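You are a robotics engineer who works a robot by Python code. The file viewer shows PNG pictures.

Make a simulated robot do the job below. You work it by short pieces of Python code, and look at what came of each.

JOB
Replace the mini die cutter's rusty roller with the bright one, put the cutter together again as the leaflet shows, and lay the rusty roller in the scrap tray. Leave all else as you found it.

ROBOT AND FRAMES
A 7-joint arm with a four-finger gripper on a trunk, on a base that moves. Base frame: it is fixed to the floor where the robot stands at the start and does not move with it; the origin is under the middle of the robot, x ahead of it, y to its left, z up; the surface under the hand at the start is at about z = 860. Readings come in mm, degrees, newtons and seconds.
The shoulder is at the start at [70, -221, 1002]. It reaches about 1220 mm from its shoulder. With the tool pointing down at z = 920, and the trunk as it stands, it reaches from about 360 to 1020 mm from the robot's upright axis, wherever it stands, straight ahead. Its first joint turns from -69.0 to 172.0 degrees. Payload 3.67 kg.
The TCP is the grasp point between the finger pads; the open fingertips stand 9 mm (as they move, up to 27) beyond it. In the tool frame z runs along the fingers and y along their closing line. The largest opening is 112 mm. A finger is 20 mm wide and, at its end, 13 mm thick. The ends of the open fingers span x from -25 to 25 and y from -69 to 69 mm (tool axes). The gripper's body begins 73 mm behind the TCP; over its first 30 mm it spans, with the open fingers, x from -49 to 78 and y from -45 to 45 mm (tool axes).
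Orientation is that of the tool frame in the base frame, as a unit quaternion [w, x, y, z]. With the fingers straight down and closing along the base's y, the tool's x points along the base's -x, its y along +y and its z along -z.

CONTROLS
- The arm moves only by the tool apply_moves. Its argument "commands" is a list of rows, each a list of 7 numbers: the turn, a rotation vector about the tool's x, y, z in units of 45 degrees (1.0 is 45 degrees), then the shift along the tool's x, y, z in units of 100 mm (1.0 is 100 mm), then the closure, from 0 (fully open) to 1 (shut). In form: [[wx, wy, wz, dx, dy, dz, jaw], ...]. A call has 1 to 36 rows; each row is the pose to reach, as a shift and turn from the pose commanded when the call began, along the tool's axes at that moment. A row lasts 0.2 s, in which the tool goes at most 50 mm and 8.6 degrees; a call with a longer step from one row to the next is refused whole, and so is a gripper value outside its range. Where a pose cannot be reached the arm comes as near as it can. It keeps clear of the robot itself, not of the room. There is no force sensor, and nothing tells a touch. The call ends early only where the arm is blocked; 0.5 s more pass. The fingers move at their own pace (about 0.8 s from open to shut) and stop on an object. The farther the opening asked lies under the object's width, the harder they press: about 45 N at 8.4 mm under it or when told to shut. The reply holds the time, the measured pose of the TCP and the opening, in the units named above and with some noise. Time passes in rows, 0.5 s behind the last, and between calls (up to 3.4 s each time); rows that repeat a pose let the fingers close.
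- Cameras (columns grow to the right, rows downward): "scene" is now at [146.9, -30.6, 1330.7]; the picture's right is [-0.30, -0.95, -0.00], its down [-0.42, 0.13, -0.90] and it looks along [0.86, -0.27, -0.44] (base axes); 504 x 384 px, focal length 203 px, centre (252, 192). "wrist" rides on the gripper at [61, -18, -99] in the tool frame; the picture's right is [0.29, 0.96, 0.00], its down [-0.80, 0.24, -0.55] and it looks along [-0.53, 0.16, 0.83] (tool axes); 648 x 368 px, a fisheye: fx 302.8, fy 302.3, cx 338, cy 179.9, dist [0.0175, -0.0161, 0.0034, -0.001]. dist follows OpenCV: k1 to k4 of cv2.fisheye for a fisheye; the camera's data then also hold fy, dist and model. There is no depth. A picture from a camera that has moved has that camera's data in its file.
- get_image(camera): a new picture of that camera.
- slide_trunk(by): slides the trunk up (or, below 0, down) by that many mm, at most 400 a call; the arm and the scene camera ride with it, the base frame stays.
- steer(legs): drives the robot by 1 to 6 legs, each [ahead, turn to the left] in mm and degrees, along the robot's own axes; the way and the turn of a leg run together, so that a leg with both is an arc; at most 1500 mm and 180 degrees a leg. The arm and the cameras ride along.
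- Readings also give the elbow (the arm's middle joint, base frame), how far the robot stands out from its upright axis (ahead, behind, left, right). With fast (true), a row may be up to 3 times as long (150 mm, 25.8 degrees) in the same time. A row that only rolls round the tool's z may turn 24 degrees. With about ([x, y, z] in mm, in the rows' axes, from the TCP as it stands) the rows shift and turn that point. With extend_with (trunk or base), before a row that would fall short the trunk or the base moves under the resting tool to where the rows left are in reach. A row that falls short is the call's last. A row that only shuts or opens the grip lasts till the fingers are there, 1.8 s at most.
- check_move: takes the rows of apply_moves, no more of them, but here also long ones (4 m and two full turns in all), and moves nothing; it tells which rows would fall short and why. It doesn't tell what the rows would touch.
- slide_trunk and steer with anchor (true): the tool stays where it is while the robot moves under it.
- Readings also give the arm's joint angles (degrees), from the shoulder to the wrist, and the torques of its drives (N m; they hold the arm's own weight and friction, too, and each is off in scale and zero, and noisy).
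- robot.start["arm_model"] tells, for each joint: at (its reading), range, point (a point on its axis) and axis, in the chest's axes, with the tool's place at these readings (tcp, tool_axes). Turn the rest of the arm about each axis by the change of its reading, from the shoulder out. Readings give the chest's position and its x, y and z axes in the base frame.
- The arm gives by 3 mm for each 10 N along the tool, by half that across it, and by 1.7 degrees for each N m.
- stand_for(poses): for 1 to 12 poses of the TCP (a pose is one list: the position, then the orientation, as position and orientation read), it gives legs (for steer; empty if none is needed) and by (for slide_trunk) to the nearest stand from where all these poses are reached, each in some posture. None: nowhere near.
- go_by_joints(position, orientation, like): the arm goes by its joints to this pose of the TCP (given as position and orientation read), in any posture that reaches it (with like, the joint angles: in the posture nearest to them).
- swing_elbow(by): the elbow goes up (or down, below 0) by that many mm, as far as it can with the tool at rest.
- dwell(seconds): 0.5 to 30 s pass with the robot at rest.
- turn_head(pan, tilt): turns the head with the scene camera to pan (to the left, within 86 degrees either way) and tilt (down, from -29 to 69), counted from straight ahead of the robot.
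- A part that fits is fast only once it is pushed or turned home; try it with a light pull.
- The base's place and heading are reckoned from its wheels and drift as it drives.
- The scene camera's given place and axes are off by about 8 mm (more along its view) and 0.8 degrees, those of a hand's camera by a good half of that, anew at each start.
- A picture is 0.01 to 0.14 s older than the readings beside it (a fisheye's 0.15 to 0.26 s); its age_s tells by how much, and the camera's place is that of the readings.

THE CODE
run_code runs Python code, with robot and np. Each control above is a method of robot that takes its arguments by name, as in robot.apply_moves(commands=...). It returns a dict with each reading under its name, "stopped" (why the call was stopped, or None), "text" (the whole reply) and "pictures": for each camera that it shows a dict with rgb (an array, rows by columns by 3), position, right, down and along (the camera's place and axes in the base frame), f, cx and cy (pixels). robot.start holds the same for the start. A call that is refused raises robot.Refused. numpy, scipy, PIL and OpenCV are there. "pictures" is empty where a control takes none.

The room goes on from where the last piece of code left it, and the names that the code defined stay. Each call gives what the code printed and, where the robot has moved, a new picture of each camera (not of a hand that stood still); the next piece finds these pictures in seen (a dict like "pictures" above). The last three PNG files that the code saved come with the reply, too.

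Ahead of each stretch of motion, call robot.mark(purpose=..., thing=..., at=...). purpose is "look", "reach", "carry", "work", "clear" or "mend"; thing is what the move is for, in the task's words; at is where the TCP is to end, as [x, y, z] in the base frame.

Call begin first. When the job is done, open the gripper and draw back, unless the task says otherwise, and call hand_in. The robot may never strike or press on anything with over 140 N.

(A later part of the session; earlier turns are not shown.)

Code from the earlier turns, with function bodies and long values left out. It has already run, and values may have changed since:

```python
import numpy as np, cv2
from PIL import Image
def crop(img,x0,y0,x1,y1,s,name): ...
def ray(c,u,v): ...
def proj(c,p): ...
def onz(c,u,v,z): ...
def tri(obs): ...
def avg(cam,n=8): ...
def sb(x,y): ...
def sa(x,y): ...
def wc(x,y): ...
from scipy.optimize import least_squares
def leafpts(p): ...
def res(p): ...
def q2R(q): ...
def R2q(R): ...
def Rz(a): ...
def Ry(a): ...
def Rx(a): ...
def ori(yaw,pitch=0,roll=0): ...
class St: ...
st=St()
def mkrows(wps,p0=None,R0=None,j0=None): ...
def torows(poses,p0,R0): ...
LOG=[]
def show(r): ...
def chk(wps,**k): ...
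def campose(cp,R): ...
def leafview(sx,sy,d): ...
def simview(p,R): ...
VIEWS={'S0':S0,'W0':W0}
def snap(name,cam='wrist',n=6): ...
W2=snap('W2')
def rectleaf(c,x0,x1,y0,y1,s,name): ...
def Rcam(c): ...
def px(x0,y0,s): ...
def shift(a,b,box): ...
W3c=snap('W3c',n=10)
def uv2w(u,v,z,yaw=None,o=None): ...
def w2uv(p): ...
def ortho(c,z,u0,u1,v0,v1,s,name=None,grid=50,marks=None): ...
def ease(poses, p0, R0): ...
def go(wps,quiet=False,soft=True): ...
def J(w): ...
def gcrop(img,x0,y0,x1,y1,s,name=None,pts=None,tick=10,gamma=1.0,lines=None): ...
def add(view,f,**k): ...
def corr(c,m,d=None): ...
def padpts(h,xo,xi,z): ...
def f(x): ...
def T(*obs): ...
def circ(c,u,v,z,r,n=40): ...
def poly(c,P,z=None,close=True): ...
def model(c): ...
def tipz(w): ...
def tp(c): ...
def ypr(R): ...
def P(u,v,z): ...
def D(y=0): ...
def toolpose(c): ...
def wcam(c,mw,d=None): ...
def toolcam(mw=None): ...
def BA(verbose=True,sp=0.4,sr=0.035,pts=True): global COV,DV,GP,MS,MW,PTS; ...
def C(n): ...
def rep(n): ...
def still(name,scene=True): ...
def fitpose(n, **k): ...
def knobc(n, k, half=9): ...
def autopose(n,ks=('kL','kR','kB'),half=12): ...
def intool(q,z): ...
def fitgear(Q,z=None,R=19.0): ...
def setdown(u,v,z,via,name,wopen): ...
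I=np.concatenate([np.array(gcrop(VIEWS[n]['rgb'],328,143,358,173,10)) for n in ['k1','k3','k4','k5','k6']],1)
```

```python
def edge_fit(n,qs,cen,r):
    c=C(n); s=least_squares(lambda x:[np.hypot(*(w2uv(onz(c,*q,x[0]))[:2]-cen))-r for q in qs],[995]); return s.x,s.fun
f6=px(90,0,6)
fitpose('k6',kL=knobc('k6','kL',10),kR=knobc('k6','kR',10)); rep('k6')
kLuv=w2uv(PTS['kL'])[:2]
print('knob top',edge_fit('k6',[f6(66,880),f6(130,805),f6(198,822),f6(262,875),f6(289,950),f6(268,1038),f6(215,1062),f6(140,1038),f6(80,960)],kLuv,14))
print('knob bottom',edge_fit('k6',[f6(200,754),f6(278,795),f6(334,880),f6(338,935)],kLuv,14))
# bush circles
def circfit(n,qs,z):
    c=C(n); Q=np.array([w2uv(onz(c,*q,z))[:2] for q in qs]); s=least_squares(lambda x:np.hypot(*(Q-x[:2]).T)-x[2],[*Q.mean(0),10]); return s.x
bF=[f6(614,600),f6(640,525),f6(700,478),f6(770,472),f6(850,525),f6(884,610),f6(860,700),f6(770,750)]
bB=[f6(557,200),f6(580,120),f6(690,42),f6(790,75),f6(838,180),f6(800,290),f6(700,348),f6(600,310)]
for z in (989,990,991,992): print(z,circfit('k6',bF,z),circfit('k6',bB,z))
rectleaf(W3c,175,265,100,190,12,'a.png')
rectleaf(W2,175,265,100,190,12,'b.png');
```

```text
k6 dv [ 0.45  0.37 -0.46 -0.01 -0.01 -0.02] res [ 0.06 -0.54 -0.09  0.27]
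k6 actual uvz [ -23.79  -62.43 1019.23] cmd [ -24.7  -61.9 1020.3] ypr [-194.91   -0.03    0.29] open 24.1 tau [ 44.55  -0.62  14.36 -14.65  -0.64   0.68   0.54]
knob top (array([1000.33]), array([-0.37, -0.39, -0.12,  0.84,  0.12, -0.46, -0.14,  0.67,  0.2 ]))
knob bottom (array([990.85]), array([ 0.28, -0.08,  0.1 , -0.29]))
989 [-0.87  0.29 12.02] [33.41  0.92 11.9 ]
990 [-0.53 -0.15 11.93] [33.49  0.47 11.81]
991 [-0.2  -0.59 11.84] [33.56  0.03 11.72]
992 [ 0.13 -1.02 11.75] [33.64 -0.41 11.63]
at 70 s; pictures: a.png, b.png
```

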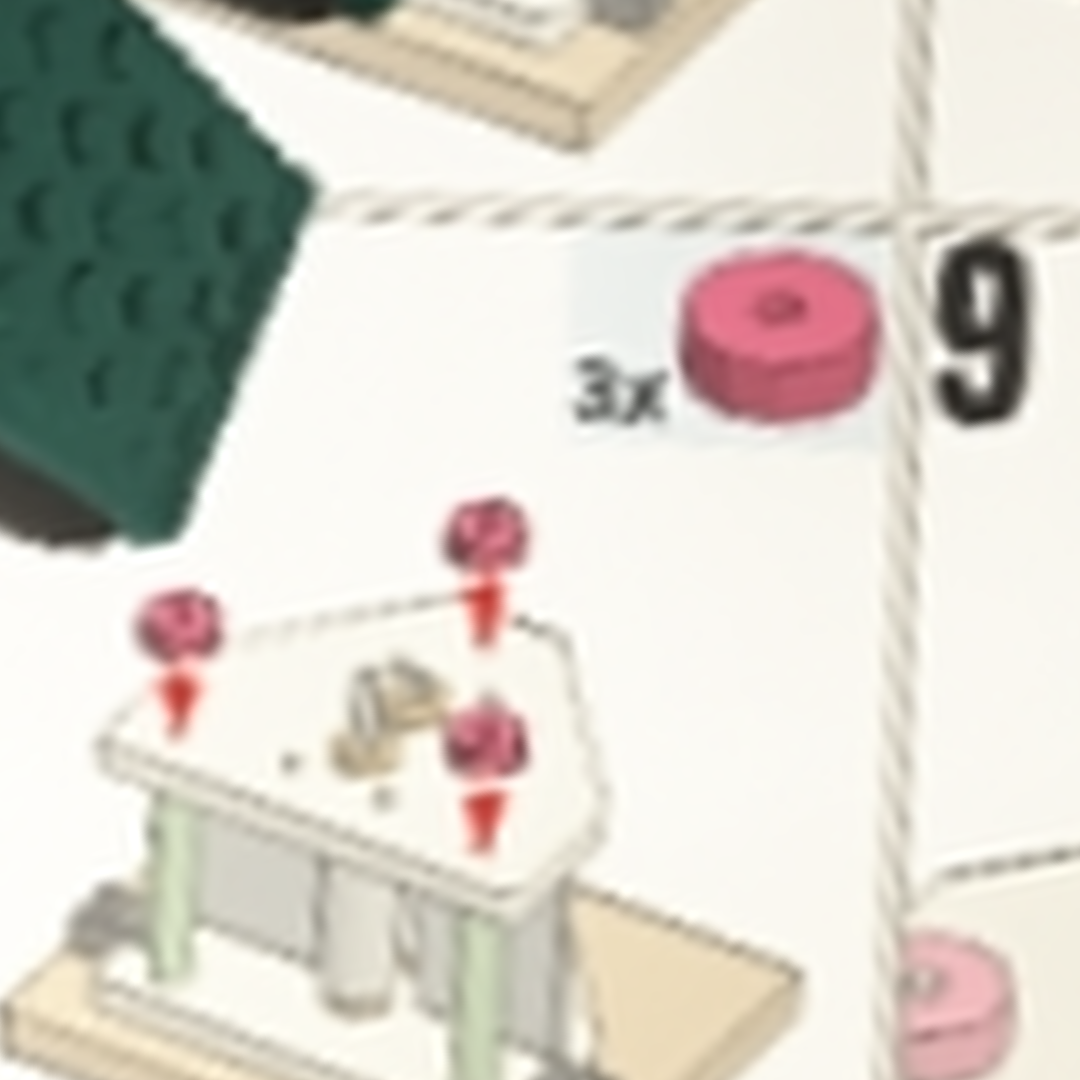

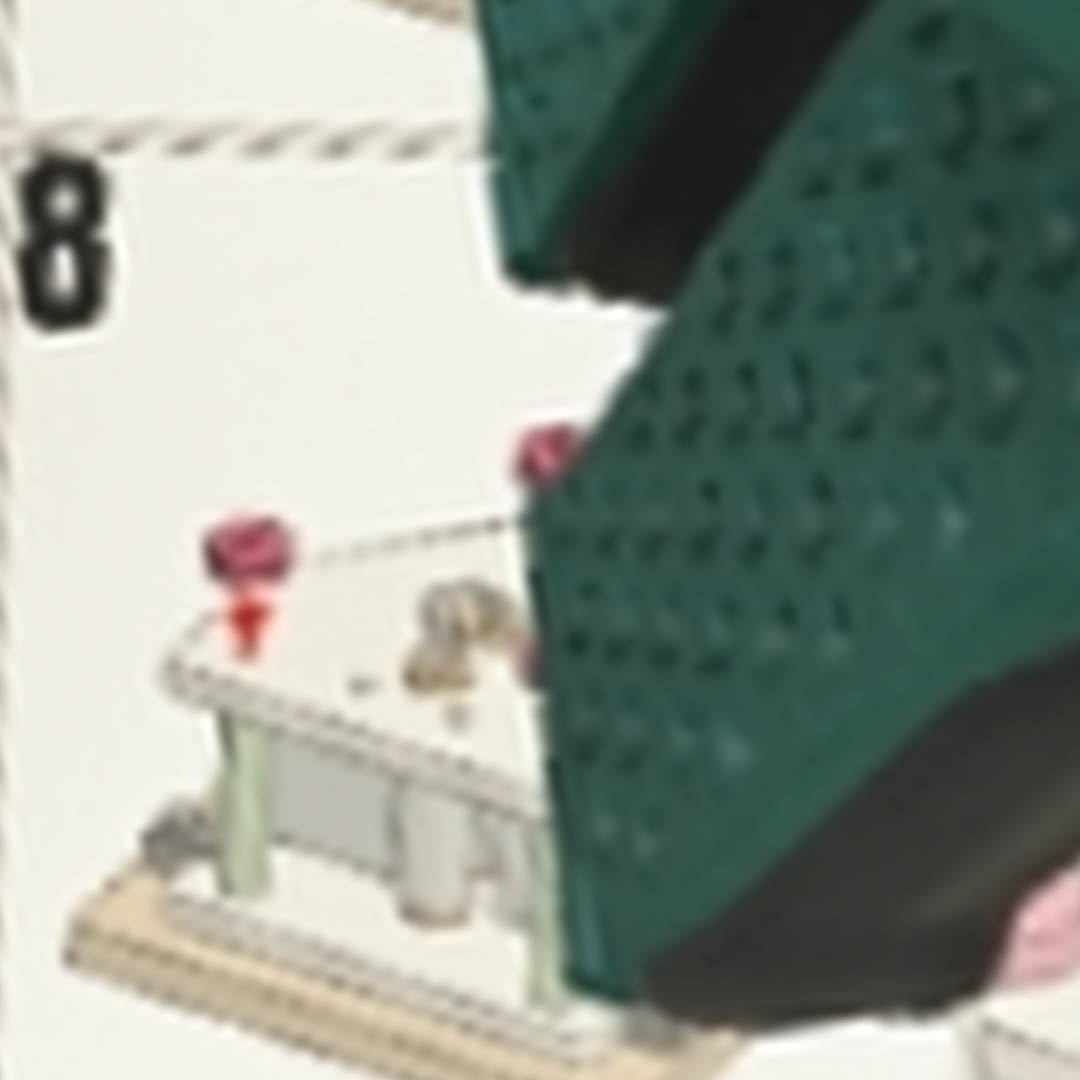

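```python
g=px(280,40,8)
T(('g4',g(393,76)),('k6',f6(994,812)))
T(('g4',g(884,222)),('k1',px(440,120,7)(228,503)))
def chkroll(y0,y1,p,step=30):
    n=int(abs(y1-y0)/step); poses=[(p,D(y0+(y1-y0)*(i+1)/n),st.j) for i in range(n)]
    print(robot.check_move(commands=torows(poses,st.p,st.R))['text'])
chkroll(165,-195,P(-24.7,-61.9,1021))
chkroll(165,225,P(-24.7,-61.9,1021),15)
```

```text
[-18.88 -19.01 989.1 ] [array([-0.1, -0.1]), array([-0.2, -0.1])]
[-18.98  18.12 989.92] [array([-0.1,  0.1]), array([ 0.1, -0.1])]
every row is in reach
would fall short: row 4 (row 4: joint 7 at its end (1 is at the shoulder); short by 0.0 mm and 5.0 degrees; another posture of the arm reaches the last pose; with extend_with the robot looks for a place from which the rows are in reach)
at 70 s; pictures: scene, wrist
```

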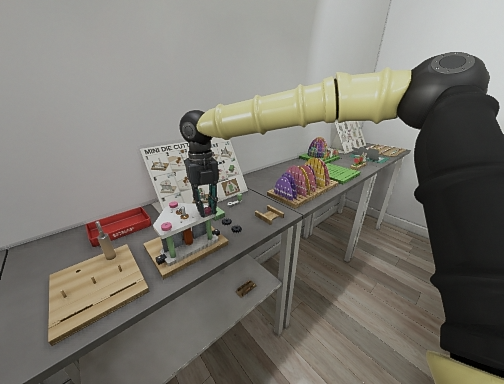

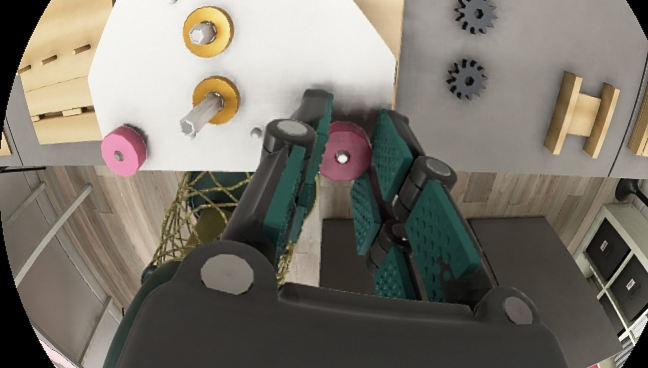

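```python
st.yaw=165
def roll(y1,a=22.5,**k):
    y0=st.yaw; n=max(1,int(np.ceil(abs(y1-y0)/a-1e-6))); st.yaw=y1
    return [dict(R=D(y0+(y1-y0)*(i+1)/n),a=30,**k) for i in range(n)]
go([dict(j=J(36),jnow=True,n=1),dict(n=1)]+roll(-165),soft=False)
still('k7'); rep('k7')
go([dict(j=J(16),jnow=True,n=1),dict(p=P(-24.7,-61.9,1021.5))]+roll(195),soft=False)
still('k8'); rep('k8')
I=np.concatenate([np.array(gcrop(VIEWS[n]['rgb'],303,118,383,198,6)) for n in ['k6','k7','k8']],1); Image.fromarray(I).save('b.png')
```

```text
t 74.7 pos [ 700.7  -65.7 1019.7] err [-1.61  0.21 -0.6 ] rot err [ 0.    0.   -0.11] open 35.7 stopped None
   q [160.1, -14.2, 4.8, 100.9, 13.6, -58.4, 143.9] tau [35.06, 15.75, -7.75, -17.53, -0.11, 0.83, 0.51] chest z 1002.3
k7 actual uvz [ -25.62  -61.11 1019.4 ] cmd [ -24.7  -61.9 1020.3] ypr [-165.03   -0.09   -0.02] open 35.7 tau [ 34.57  15.57  -7.58 -17.42  -0.04   0.87   0.52]
t 79.5 pos [ 702.4  -66.6 1020.9] err [ 0.09 -0.69 -0.6 ] rot err [-0.11 -0.04  0.14] open 24.1 stopped None
   q [123.6, 33.4, 73.1, 100.9, -62.5, -87.7, -156.0] tau [46.06, 0.13, 16.04, -12.09, -0.86, 0.58, 0.48] chest z 1002.6
k8 actual uvz [ -24.5   -62.44 1020.87] cmd [ -24.7  -61.9 1021.5] ypr [-164.85   -0.11   -0.13] open 24.1 tau [ 44.61   0.71  16.41 -12.41  -0.73   0.96   0.5 ]
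at 80 s; pictures: scene, wrist, b.png
```

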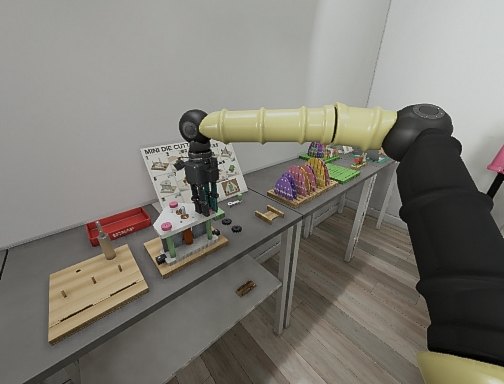

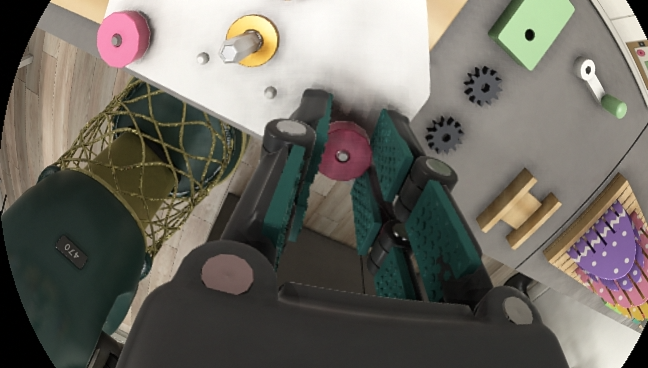

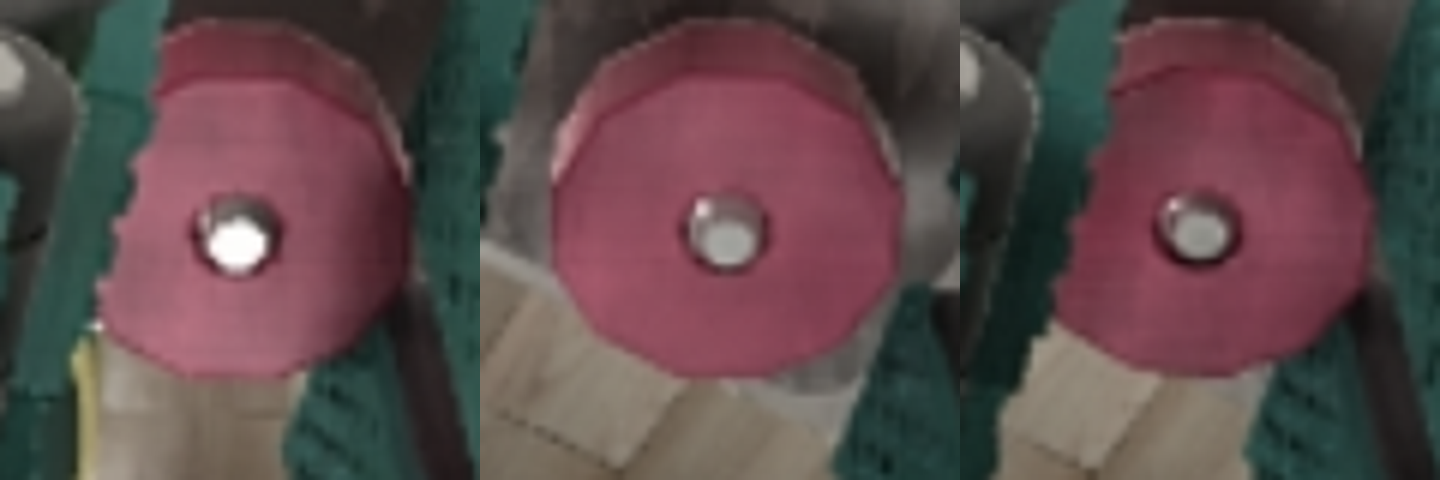

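```python
def track(a,b,x,y,h=9):
    A=cv2.cvtColor(a,cv2.COLOR_RGB2GRAY).astype(np.float32);B=cv2.cvtColor(b,cv2.COLOR_RGB2GRAY).astype(np.float32)
    W=np.array([[1,0,x-h],[0,1,y-h]],np.float32)
    res=cv2.matchTemplate(B[max(0,y-h-6):y+h+7,x-h-6:x+h+7],A[y-h:y+h+1,x-h:x+h+1],cv2.TM_CCOEFF_NORMED); m=cv2.minMaxLoc(res)[3]
    W[0,2]=x-h-6+m[0];W[1,2]=max(0,y-h-6)+m[1]
    cc,W=cv2.findTransformECC(A[y-h:y+h+1,x-h:x+h+1],B,W,cv2.MOTION_TRANSLATION,(3,100,1e-6),None,1)
    return np.array([W[0,2]+h,W[1,2]+h]),cc
a,b=VIEWS['k7'],VIEWS['k8']; ca=C('k7'); pts=[]
for (x,y,z) in [(117,41,1000.5),(203,58,989),(270,92,989),(228,52,1022),(483,86,871),(529,34,880),(587,71,874),(526,171,885),(268,32,991)]:
    q,cc=track(a['rgb'],b['rgb'],x,y); pts.append((onz(ca,x,y,z),q)); print((x,y),q-[x,y],round(cc,3))
s=least_squares(lambda d:np.concatenate([proj(wcam(b,MW,d),p)-q for p,q in pts]),np.zeros(6),loss='soft_l1',f_scale=.2); print(s.x,s.fun)
print('tool k7',w2uv(ca['tp'][0]),'k8',w2uv(wcam(b,MW,s.x)['tp'][0]))
I=np.concatenate([np.array(gcrop(VIEWS[n]['rgb'],331,145,355,169,20)) for n in ['k1','k7','k8']],1); Image.fromarray(I).save('b.png')
I=np.concatenate([np.array(gcrop(VIEWS[n+'s']['rgb'],192,195,222,225,16)) for n in ['g0','k0','k8']],1); Image.fromarray(I).save('c.png')
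```

```text
(117, 41) [ 0.66 -1.46] 0.972
(203, 58) [ 0.05 -1.1 ] 0.986
(270, 92) [-0.68 -1.06] 0.953
(228, 52) [ 0.09 -1.48] 0.932
(483, 86) [-1.45  0.19] 0.99
(529, 34) [-1.52  0.51] 0.995
(587, 71) [-1.53  0.5 ] 0.983
(526, 171) [-1.63  0.25] 0.99
(268, 32) [-0.41 -0.81] 0.984
[-1.19  0.29 -0.36  0.18 -0.13  0.06] [-0.    0.04 -0.05 -0.03  0.05 -0.09 -0.06  0.   -0.02  0.06  0.01  0.01 -0.03  0.05  0.04 -0.09  0.07  0.05]
tool k7 [ -25.62  -61.11 1019.4 ] k8 [ -25.47  -61.71 1020.51]
at 80 s; pictures: b.png, c.png
```

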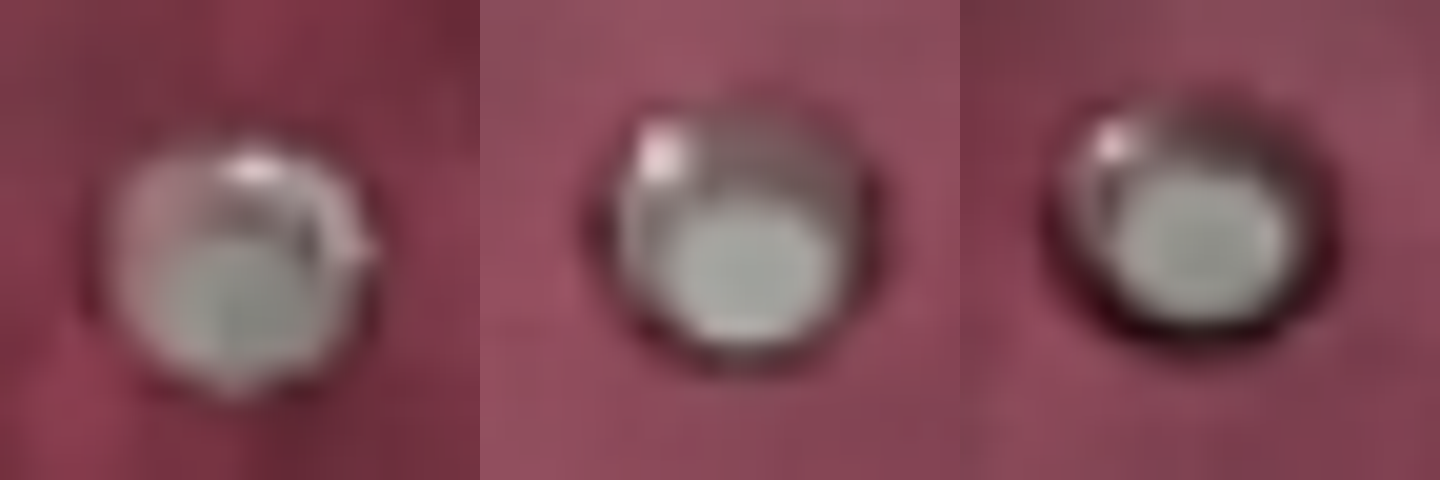

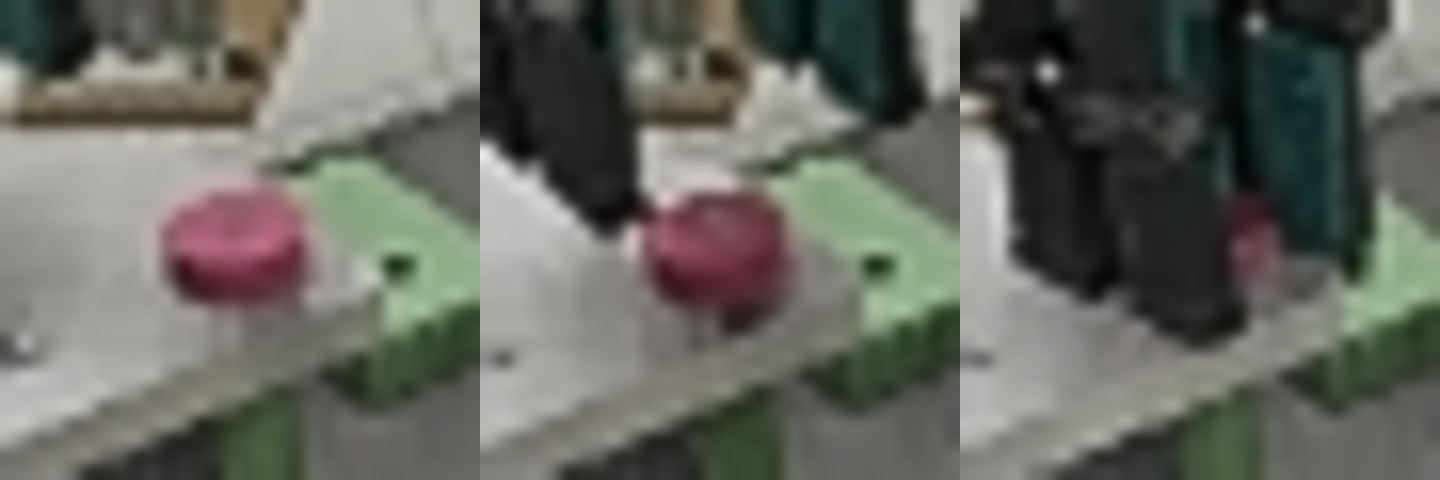

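```python
go([dict(p=P(-24.7,-61.9,1025.5),v=2)],soft=False)
still('k9'); rep('k9')
I=np.concatenate([np.array(gcrop(VIEWS[n]['rgb'],331,145,355,169,20)) for n in ['k7','k8','k9']],1); Image.fromarray(I).save('b.png')
```

```text
t 80.5 pos [ 702.4  -66.6 1020.9] err [ 0.09 -0.69 -4.6 ] rot err [-0.11 -0.04  0.25] open 24.1 stopped None
   q [123.7, 33.3, 73.1, 100.9, -62.5, -87.8, -156.1] tau [52.04, 2.35, 19.92, -15.27, -1.2, 0.55, 0.49] chest z 1002.3
k9 actual uvz [ -24.51  -62.44 1020.87] cmd [ -24.7  -61.9 1025.5] ypr [-164.81   -0.07   -0.19] open 24.1 tau [ 50.46   1.68  20.63 -15.35  -1.     0.83   0.39]
at 81 s; pictures: scene, wrist, b.png
```

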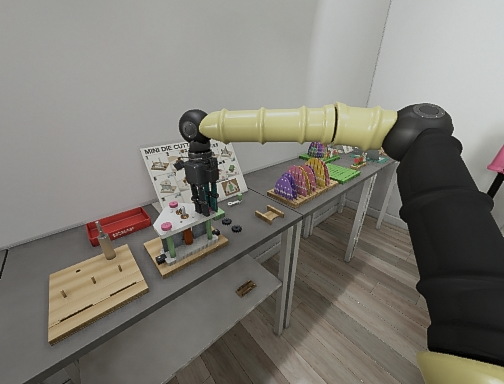

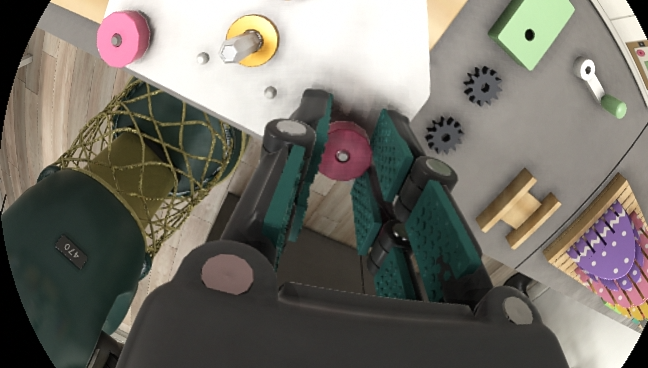

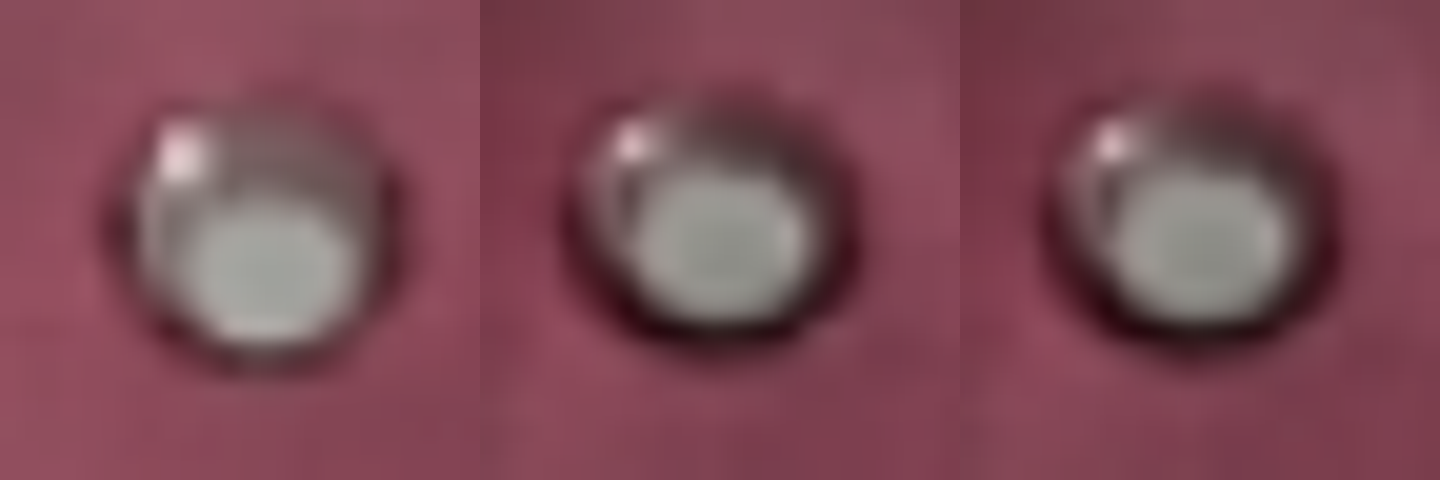

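```python
def unscrew(u,v,zgrip,y0=-165,y1=195,wopen=35,lift=3.8,first=False):
    w=[]
    if not first: w=[dict(p=P(u,v,zgrip),j=J(wopen),jnow=True,n=2)]+roll(y0)
    w+=[dict(j=J(16),jnow=True,n=1),dict(p=P(u,v,zgrip+lift))]+roll(y1)
    ps=len(mkrows(w))
    if not first and ps>36:
        k=len(w)-len(roll_dry(y0,y1))-2; go(w[:k],soft=False,quiet=True); r=go(w[k:],soft=False,quiet=True)
    else: r=go(w,soft=False,quiet=True)
    z=r['position'][2]; print('t',r['clock'],'z',z,'cmd',zgrip+lift,'err',round(z-zgrip-lift,1),'open',r['opening'],'uv',w2uv(r['position'])[:2],'tau',r['joint torques'])
    return z
def roll_dry(y0,y1,a=22.5): return range(max(1,int(np.ceil(abs(y1-y0)/a-1e-6))))
zg=1021.3; turns=1.46
for i in range(2):
    z=unscrew(-24.7,-61.9,zg); turns+=1
    c=snap('u%d'%i); gcrop(c['rgb'],323,137,363,177,12,'%s.png'%'ab'[i])
    if z-zg-3.8>-1.8: print('free?'); break
    zg=z+0.5
print(turns)
```

```text
t 89.2 z 1022.3 cmd 1025.1 err -2.8 open 23.9 uv [-23.77 -61.75] tau [49.13, 2.88, 17.71, -14.97, -1.56, 0.44, 0.45]
t 97.5 z 1024.1 cmd 1026.6 err -2.5 open 23.9 uv [-24.13 -63.34] tau [48.7, 0.57, 19.09, -15.18, -1.49, 1.01, 0.5]
3.46
at 97 s; pictures: scene, wrist, a.png, b.png
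```

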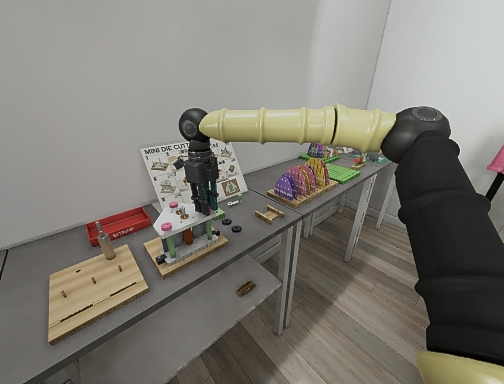

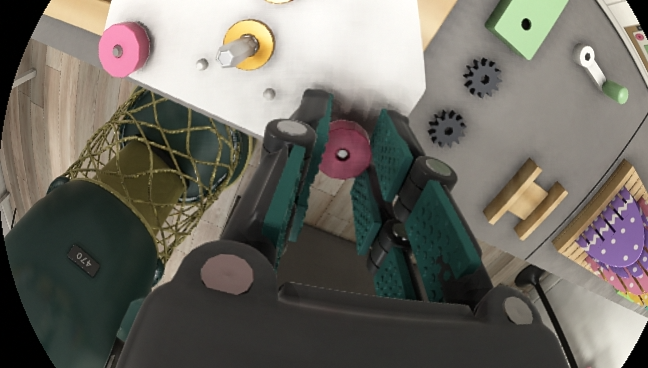

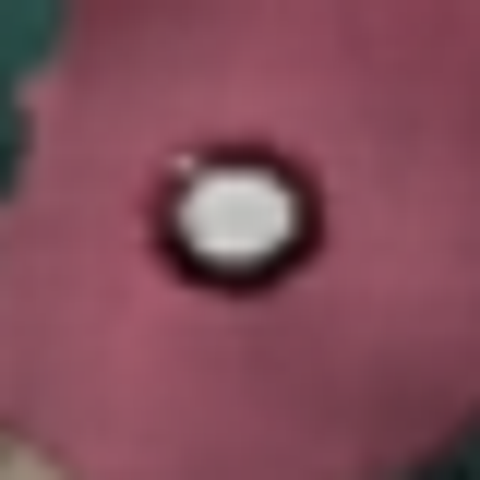

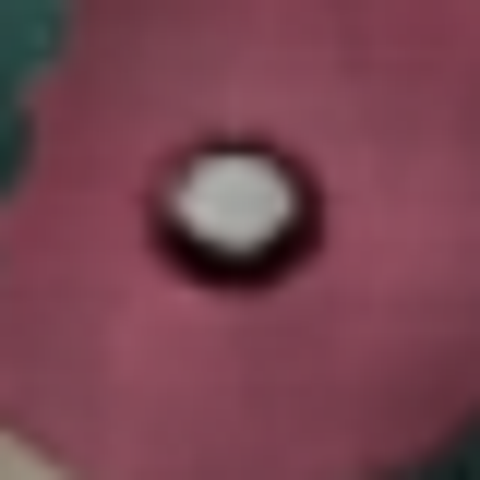

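```python
def unscrew(u,v,zgrip,y0=-165,y1=195,wopen=35,lift=3.8,first=False):
    w=[]
    if not first: w=[dict(p=P(u,v,zgrip),j=J(wopen),jnow=True,n=2)]+roll(y0,a=23.9 if abs(y1-y0)<358 else 24)
    w+=[dict(j=J(16),jnow=True,n=1),dict(p=P(u,v,zgrip+lift))]+roll(y1,a=24)
    r=go(w,soft=False,quiet=True)
    z=r['position'][2]; print('t',r['clock'],'z',z,'cmd',round(zgrip+lift,1),'err',round(z-zgrip-lift,1),'open',r['opening'],'uv',w2uv(r['position'])[:2],'tau',r['joint torques'])
    return z
def unscrew(u,v,zgrip,y0=-165,y1=195,wopen=35,lift=3.8,first=False):
    w=[]
    if not first: w=[dict(p=P(u,v,zgrip),j=J(wopen),jnow=True,n=2)]+roll(y0,a=22.5)
    w+=[dict(j=J(16),jnow=True,n=1),dict(p=P(u,v,zgrip+lift))]+roll(y1,a=22.5)
    r=go(w,soft=False,quiet=True)
    z=r['position'][2]; print('t',r['clock'],'z',z,'cmd',round(zgrip+lift,1),'err',round(z-zgrip-lift,1),'open',r['opening'],'uv',w2uv(r['position'])[:2],'tau',r['joint torques'])
    return z
zg=1023.6; ims=[]
for i in range(3):
    z=unscrew(-24.7,-61.9,zg,lift=4.5); turns+=1
    c=snap('u%d'%i,n=2); ims.append(np.array(gcrop(c['rgb'],313,125,373,185,8)))
    if z-zg-4.5>-1.7: print('free?'); break
    zg+=1.0
print(turns); Image.fromarray(np.concatenate(ims,1)).save('a.png')
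```

```text
t 105.7 z 1027.3 cmd 1028.1 err -0.8 open 23.9 uv [-24.21 -62.76] tau [44.62, -2.23, 16.33, -9.82, -0.1, 0.92, 0.58]
free?
4.46
at 106 s; pictures: scene, wrist, a.png
```

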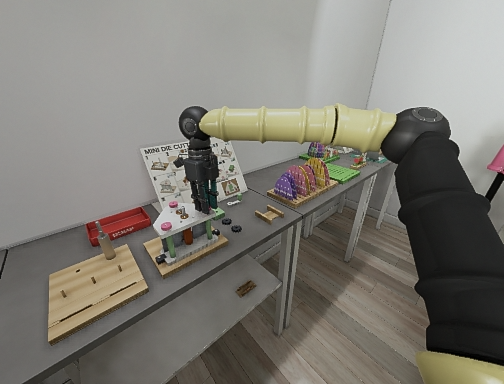

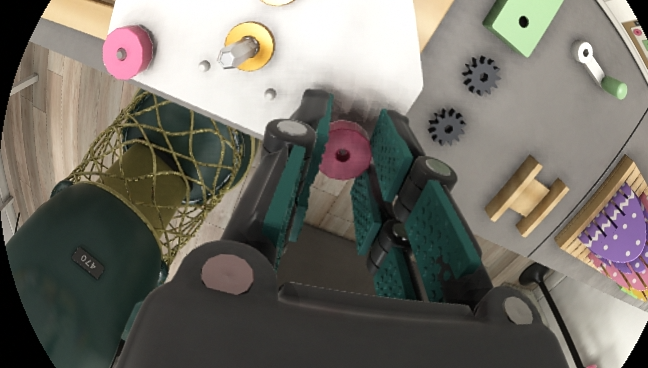

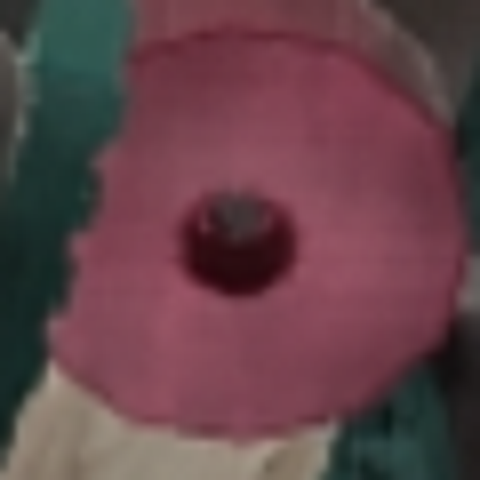

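```python
def go(wps,quiet=False,soft=True,fast=False):
    poses=mkrows(wps)
    if soft: poses=ease(poses,st.p,st.R)
    while poses:
        ch=poses[:36]; poses=poses[36:]
        kw=dict(fast=True) if fast else {}
        r=robot.apply_moves(commands=torows(ch,st.p,st.R),**kw)
        st.p,st.R,st.j=ch[-1]; st.last=r; LOG.append((st.p.copy(),st.R.copy(),st.j,{k:v for k,v in r.items() if k!='pictures'}))
        if r['stopped'] or 'short' in r['text']:
            print('!!!',r['text']); raise RuntimeError('stopped')
    if not quiet: show(r)
    return r
def borec(img,x,y,half=11):
    x,y=int(round(x)),int(round(y)); S=8
    sub=cv2.resize(img[y-half:y+half+1,x-half:x+half+1],None,fx=S,fy=S,interpolation=cv2.INTER_CUBIC).astype(float)
    rch=sub[...,0]-sub[...,1]; ref=np.median(np.r_[rch[0],rch[-1],rch[:,0],rch[:,-1]])
    m=(rch<ref*.62).astype(np.uint8); nl,lab,stt,cen=cv2.connectedComponentsWithStats(m); i=1+np.argmax(stt[1:,4])
    ys,xs=np.nonzero(lab==i); hull=cv2.convexHull(np.c_[xs,ys].astype(np.float32)); M=cv2.moments(hull)
    return np.array([x-half+(M['m10']/M['m00']+.5)/S-.5,y-half+(M['m01']/M['m00']+.5)/S-.5])
def nutdepth(q):
    c=toolcam(); d=ray(c,*q); return c['position']+d*(-0.2-c['position'][0])/d[0]
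for n in ['k1','k8','u0']:
    q=borec(VIEWS[n]['rgb'],342.5,156); print(n,q,nutdepth(q))
robot.mark(purpose='carry',thing='right nut',at=list(P(-68,-168,892)))
go([dict(p=P(-24.7,-61.9,1042),v=8),dict(p=P(-24.7,-61.9,1056),v=14)])
still('n0'); rep('n0')
gcrop(VIEWS['n0']['rgb'],260,60,420,220,6,'a.png')
gcrop(VIEWS['n0s']['rgb'],175,175,235,230,16,'b.png');
```

```text
k1 [343.07 157.83] [-0.2   0.44 17.42]
k8 [342.38 156.09] [-0.2   0.13 18.92]
u0 [342.28 154.79] [-0.2   0.11 20.17]
t 106.7 pos [ 702.1  -66.  1054.7] err [-0.21 -0.09 -1.3 ] rot err [ 0.15 -0.07 -0.01] open 23.9 stopped None
   q [124.3, 33.2, 75.5, 98.9, -61.3, -90.9, -156.4] tau [43.49, -2.26, 15.88, -11.09, 0.1, 0.83, 0.46] chest z 1001.8
n0 actual uvz [ -24.65  -61.79 1054.49] cmd [ -24.7  -61.9 1056. ] ypr [-165.      0.07    0.06] open 23.9 tau [ 43.98  -1.03  16.44 -10.37   0.     0.85   0.58]
at 107 s; pictures: scene, wrist, a.png, b.png
```

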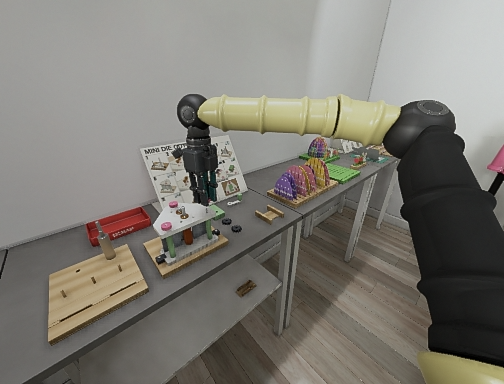

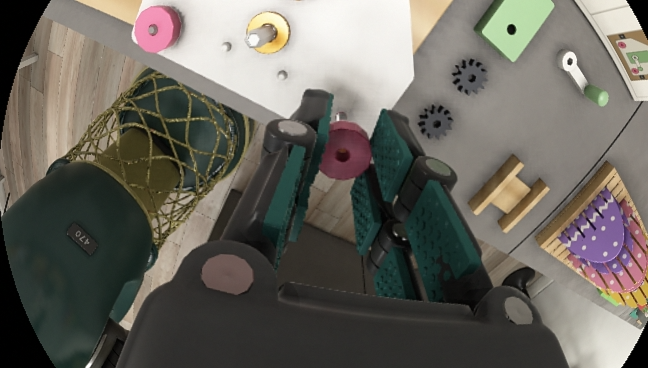

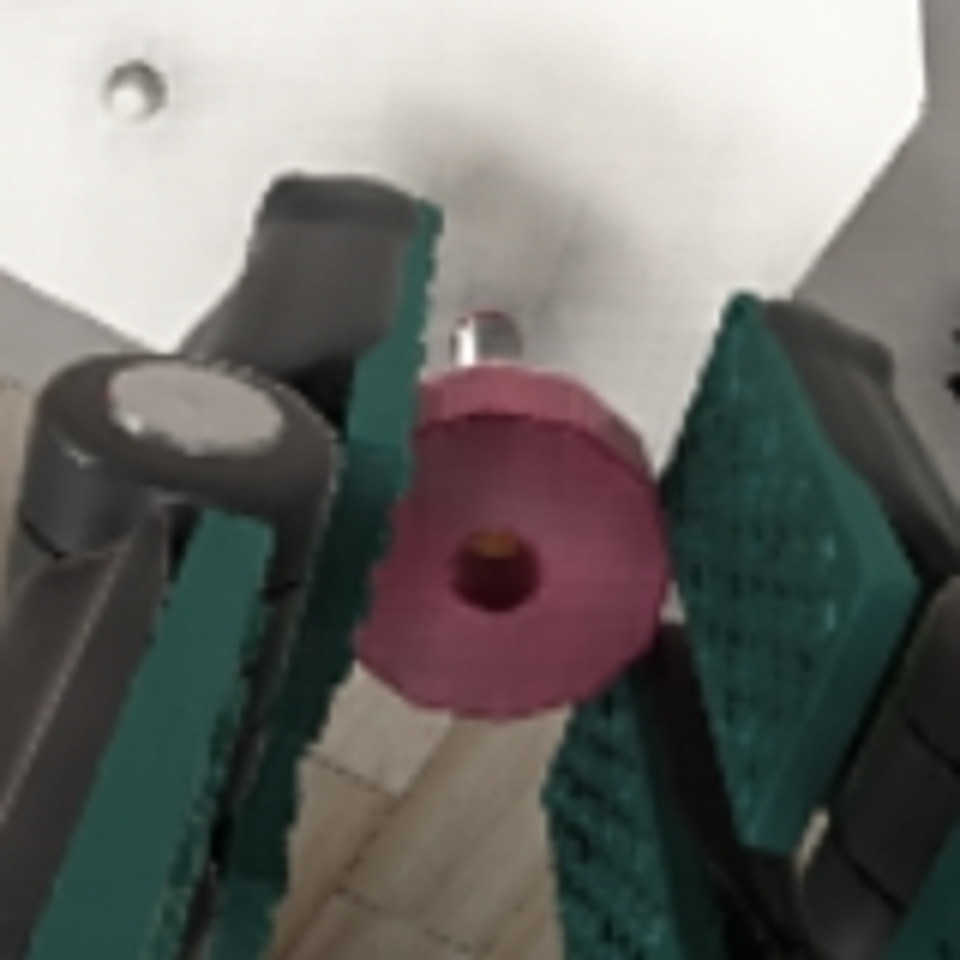

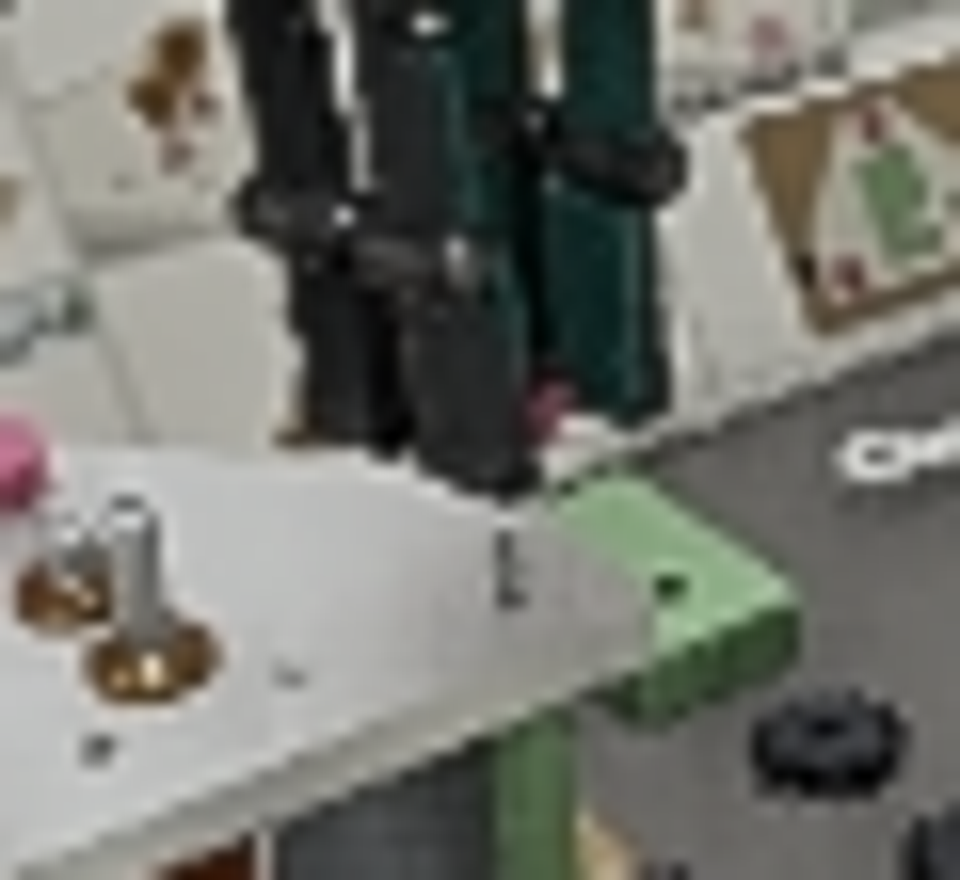

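```python
def arc(pts,y1,a=20,v=45):
    # polyline with the yaw spread evenly over it, in rows for fast mode
    P0=[st_p_hint[0]]+[np.array(p) for p in pts]; L=np.r_[0,np.cumsum([np.linalg.norm(b-a_) for a_,b in zip(P0[:-1],P0[1:])])]
    y0=st.yaw; n=max(1,int(np.ceil(L[-1]/v)),int(np.ceil(abs(y1-y0)/a))); st.yaw=y1; P0=np.array(P0)
    return [dict(p=np.array([np.interp(L[-1]*(i+1)/n,L,P0[:,k]) for k in range(3)]),R=D(y0+(y1-y0)*(i+1)/n),a=30,v=200) for i in range(n)]
class H:
    def __getitem__(s,i): return st.p
st_p_hint=H()
go(arc([P(-60,-160,1045),P(-68,-170,960)],15)+[dict(p=P(-68,-170,905),v=28),dict(p=P(-68,-170,892.7),v=6)],fast=True)
snap('n1a')
go([dict(j=J(42),jnow=True,n=2)],quiet=True); snap('n1b')
for n in ['n0','n1a','n1b']:
    q=borec(VIEWS[n]['rgb'],342.5,156); print(n,q,nutdepth(q))
gcrop(VIEWS['n1b']['rgb'],260,60,420,220,5,'a.png')
```

```text
t 110.5 pos [ 706.2 -183.6  892.6] err [ 0.19 -1.3  -0.1 ] rot err [ 0.11  0.04 -0.11] open 23.9 stopped None
   q [136.7, 34.2, 39.9, 108.1, -56.9, -64.1, 10.4] tau [40.65, -7.41, 13.13, -12.05, 0.05, 0.85, 0.52] chest z 1002.5
n0 [341.93 156.23] [-0.2  -0.09 18.68]
n1a [343.33 154.37] [-0.2   0.64 20.85]
n1b [341.33 154.09] [-0.2  -0.34 20.62]
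at 111 s; pictures: scene, wrist, a.png
```

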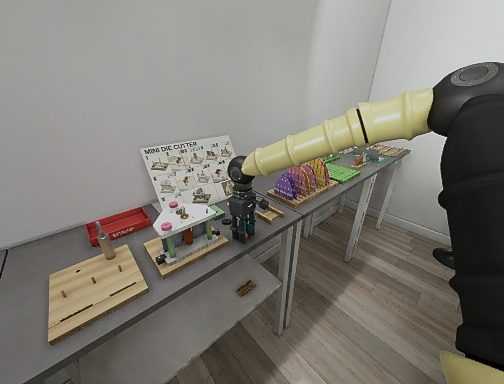

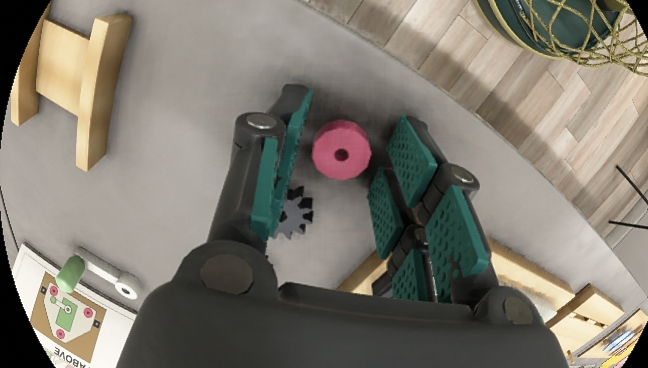

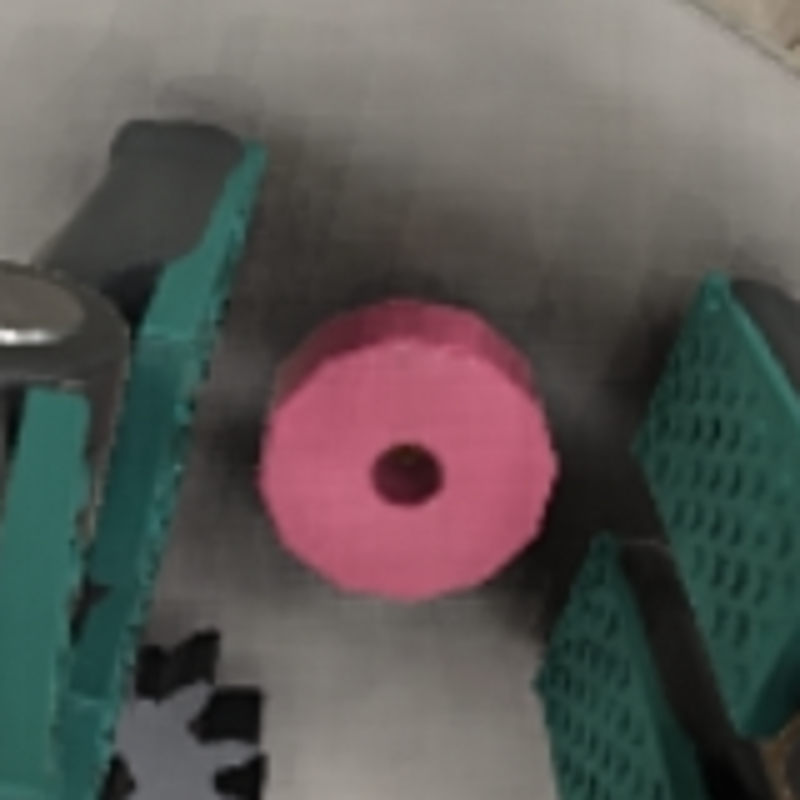

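```python
robot.mark(purpose='clear',thing='right nut',at=list(P(-68,-170,940)))
go([dict(p=P(-68,-170,940),v=28)],soft=False,quiet=True)
robot.mark(purpose='reach',thing='left nut',at=list(P(-24.2,61.6,1019.8)))
w=[dict(p=P(-66,-168,985),v=45)]
go(w,soft=False,quiet=True) if False else None
go(arc([P(-66,-166,1045),P(-50,-100,1075),P(-24.2,61.8,1072),P(-24.2,61.8,1052)],-165,a=20),fast=True)
still('m0'); autopose('m0',('kL',))
gcrop(VIEWS['m0']['rgb'],260,60,420,220,5,'a.png')
chkroll(-165,210,P(-24.2,61.6,1021),15)
```

```text
t 114.7 pos [ 653.    47.9 1051.2] err [-0.14  0.3  -0.8 ] rot err [-0.15  0.07 -0.48] open 41.5 stopped None
   q [163.5, -11.4, 20.5, 100.3, 5.1, -60.4, 162.0] tau [31.15, 19.67, -4.85, -18.79, -0.13, 0.83, 0.48] chest z 1002.4
m0 dv [ 0.42 -0.35  0.03 -0.   -0.    0.  ] res [0.17 0.02]
m0 actual uvz [ -23.79   61.74 1051.41] cmd [ -24.2   61.8 1052. ] ypr [-165.27   -0.15   -0.09] open 41.5 tau [ 30.95  19.39  -4.66 -18.38  -0.12   0.89   0.42]
every row is in reach
at 115 s; pictures: scene, wrist, a.png
```

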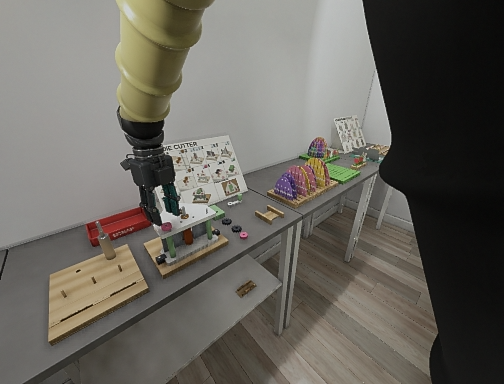

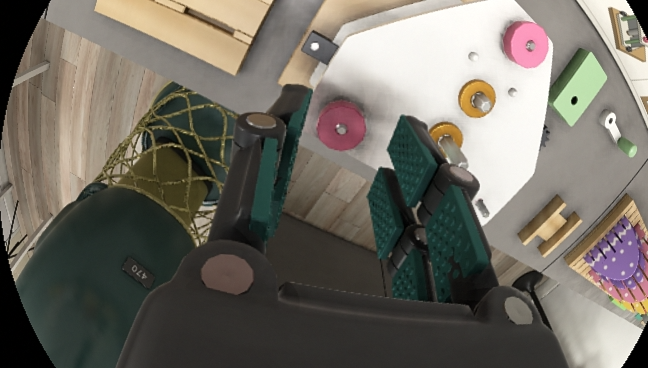

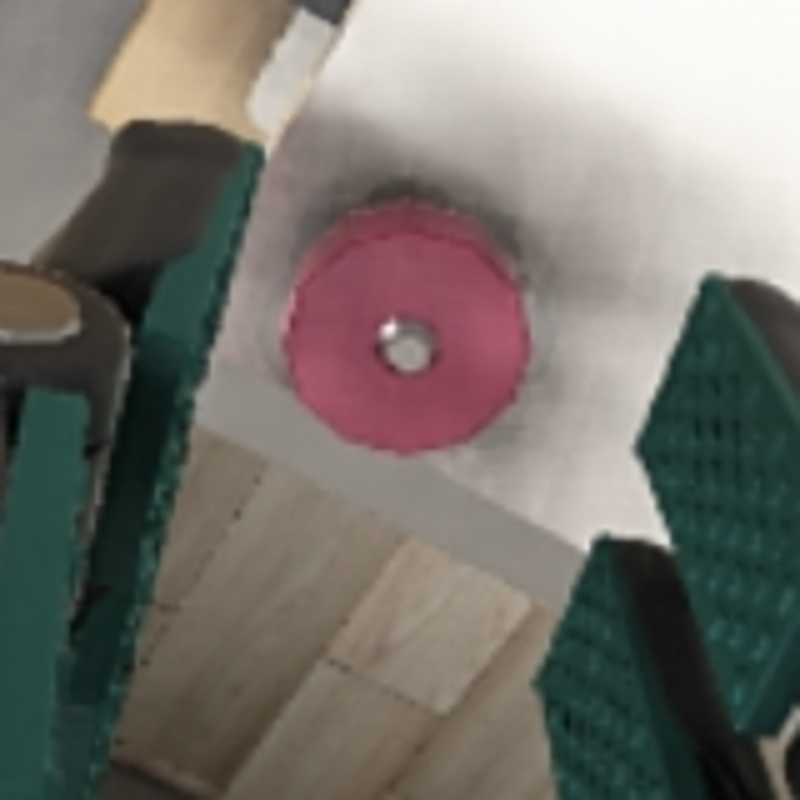

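```python
def unscrew(u,v,zgrip,y0=-165,y1=205,wopen=35,lift=1.5,first=False):
    w=[]
    if not first: w=[dict(p=P(u,v,zgrip),j=J(wopen),jnow=True,n=2)]+roll(y0,a=23.5)
    w+=[dict(j=J(16),jnow=True,n=1),dict(p=P(u,v,zgrip+lift))]+roll(y1,a=23.5)
    r=go(w,soft=False,quiet=True)
    z=r['position'][2]; print('t',r['clock'],'z',z,'cmd',round(zgrip+lift,1),'err',round(z-zgrip-lift,1),'open',r['opening'],'uv',w2uv(r['position'])[:2],'tau',r['joint torques'],'q7',r['joint angles'][6])
    return z
go([dict(p=P(-24.3,61.7,1032),v=20),dict(p=P(-24.3,61.7,1019.8),v=8)],quiet=True)
robot.mark(purpose='work',thing='left nut',at=list(P(-24.3,61.7,1027)))
ims=[]
for i in range(4):
    z=unscrew(-24.3,61.7,1019.8+1.0*i,first=(i==0),lift=1.3 if i<3 else 4.8)
    c=snap('u%d'%i,n=2); ims.append(np.array(gcrop(c['rgb'],313,125,373,185,6)))
Image.fromarray(np.concatenate(ims,1)).save('a.png')
```

```text
t 120.7 z 1021.6 cmd 1021.1 err 0.5 open 24.4 uv [-24.38  61.99] tau [47.4, 5.3, 16.39, -12.62, -1.69, 0.61, 0.39] q7 -152.1
t 129.1 z 1021.6 cmd 1022.1 err -0.5 open 23.8 uv [-24.62  61.44] tau [46.45, 6.44, 16.39, -11.88, -1.26, 0.14, 0.43] q7 -151.8
t 137.8 z 1022.2 cmd 1023.1 err -0.9 open 23.8 uv [-24.99  61.6 ] tau [47.19, 7.35, 16.88, -12.04, -1.31, 0.16, 0.55] q7 -151.8
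t 146.3 z 1028.6 cmd 1027.6 err 1.0 open 23.8 uv [-24.13  60.57] tau [45.68, 6.31, 15.12, -11.69, -1.64, 0.12, 0.62] q7 -151.9
at 146 s; pictures: scene, wrist, a.png
```

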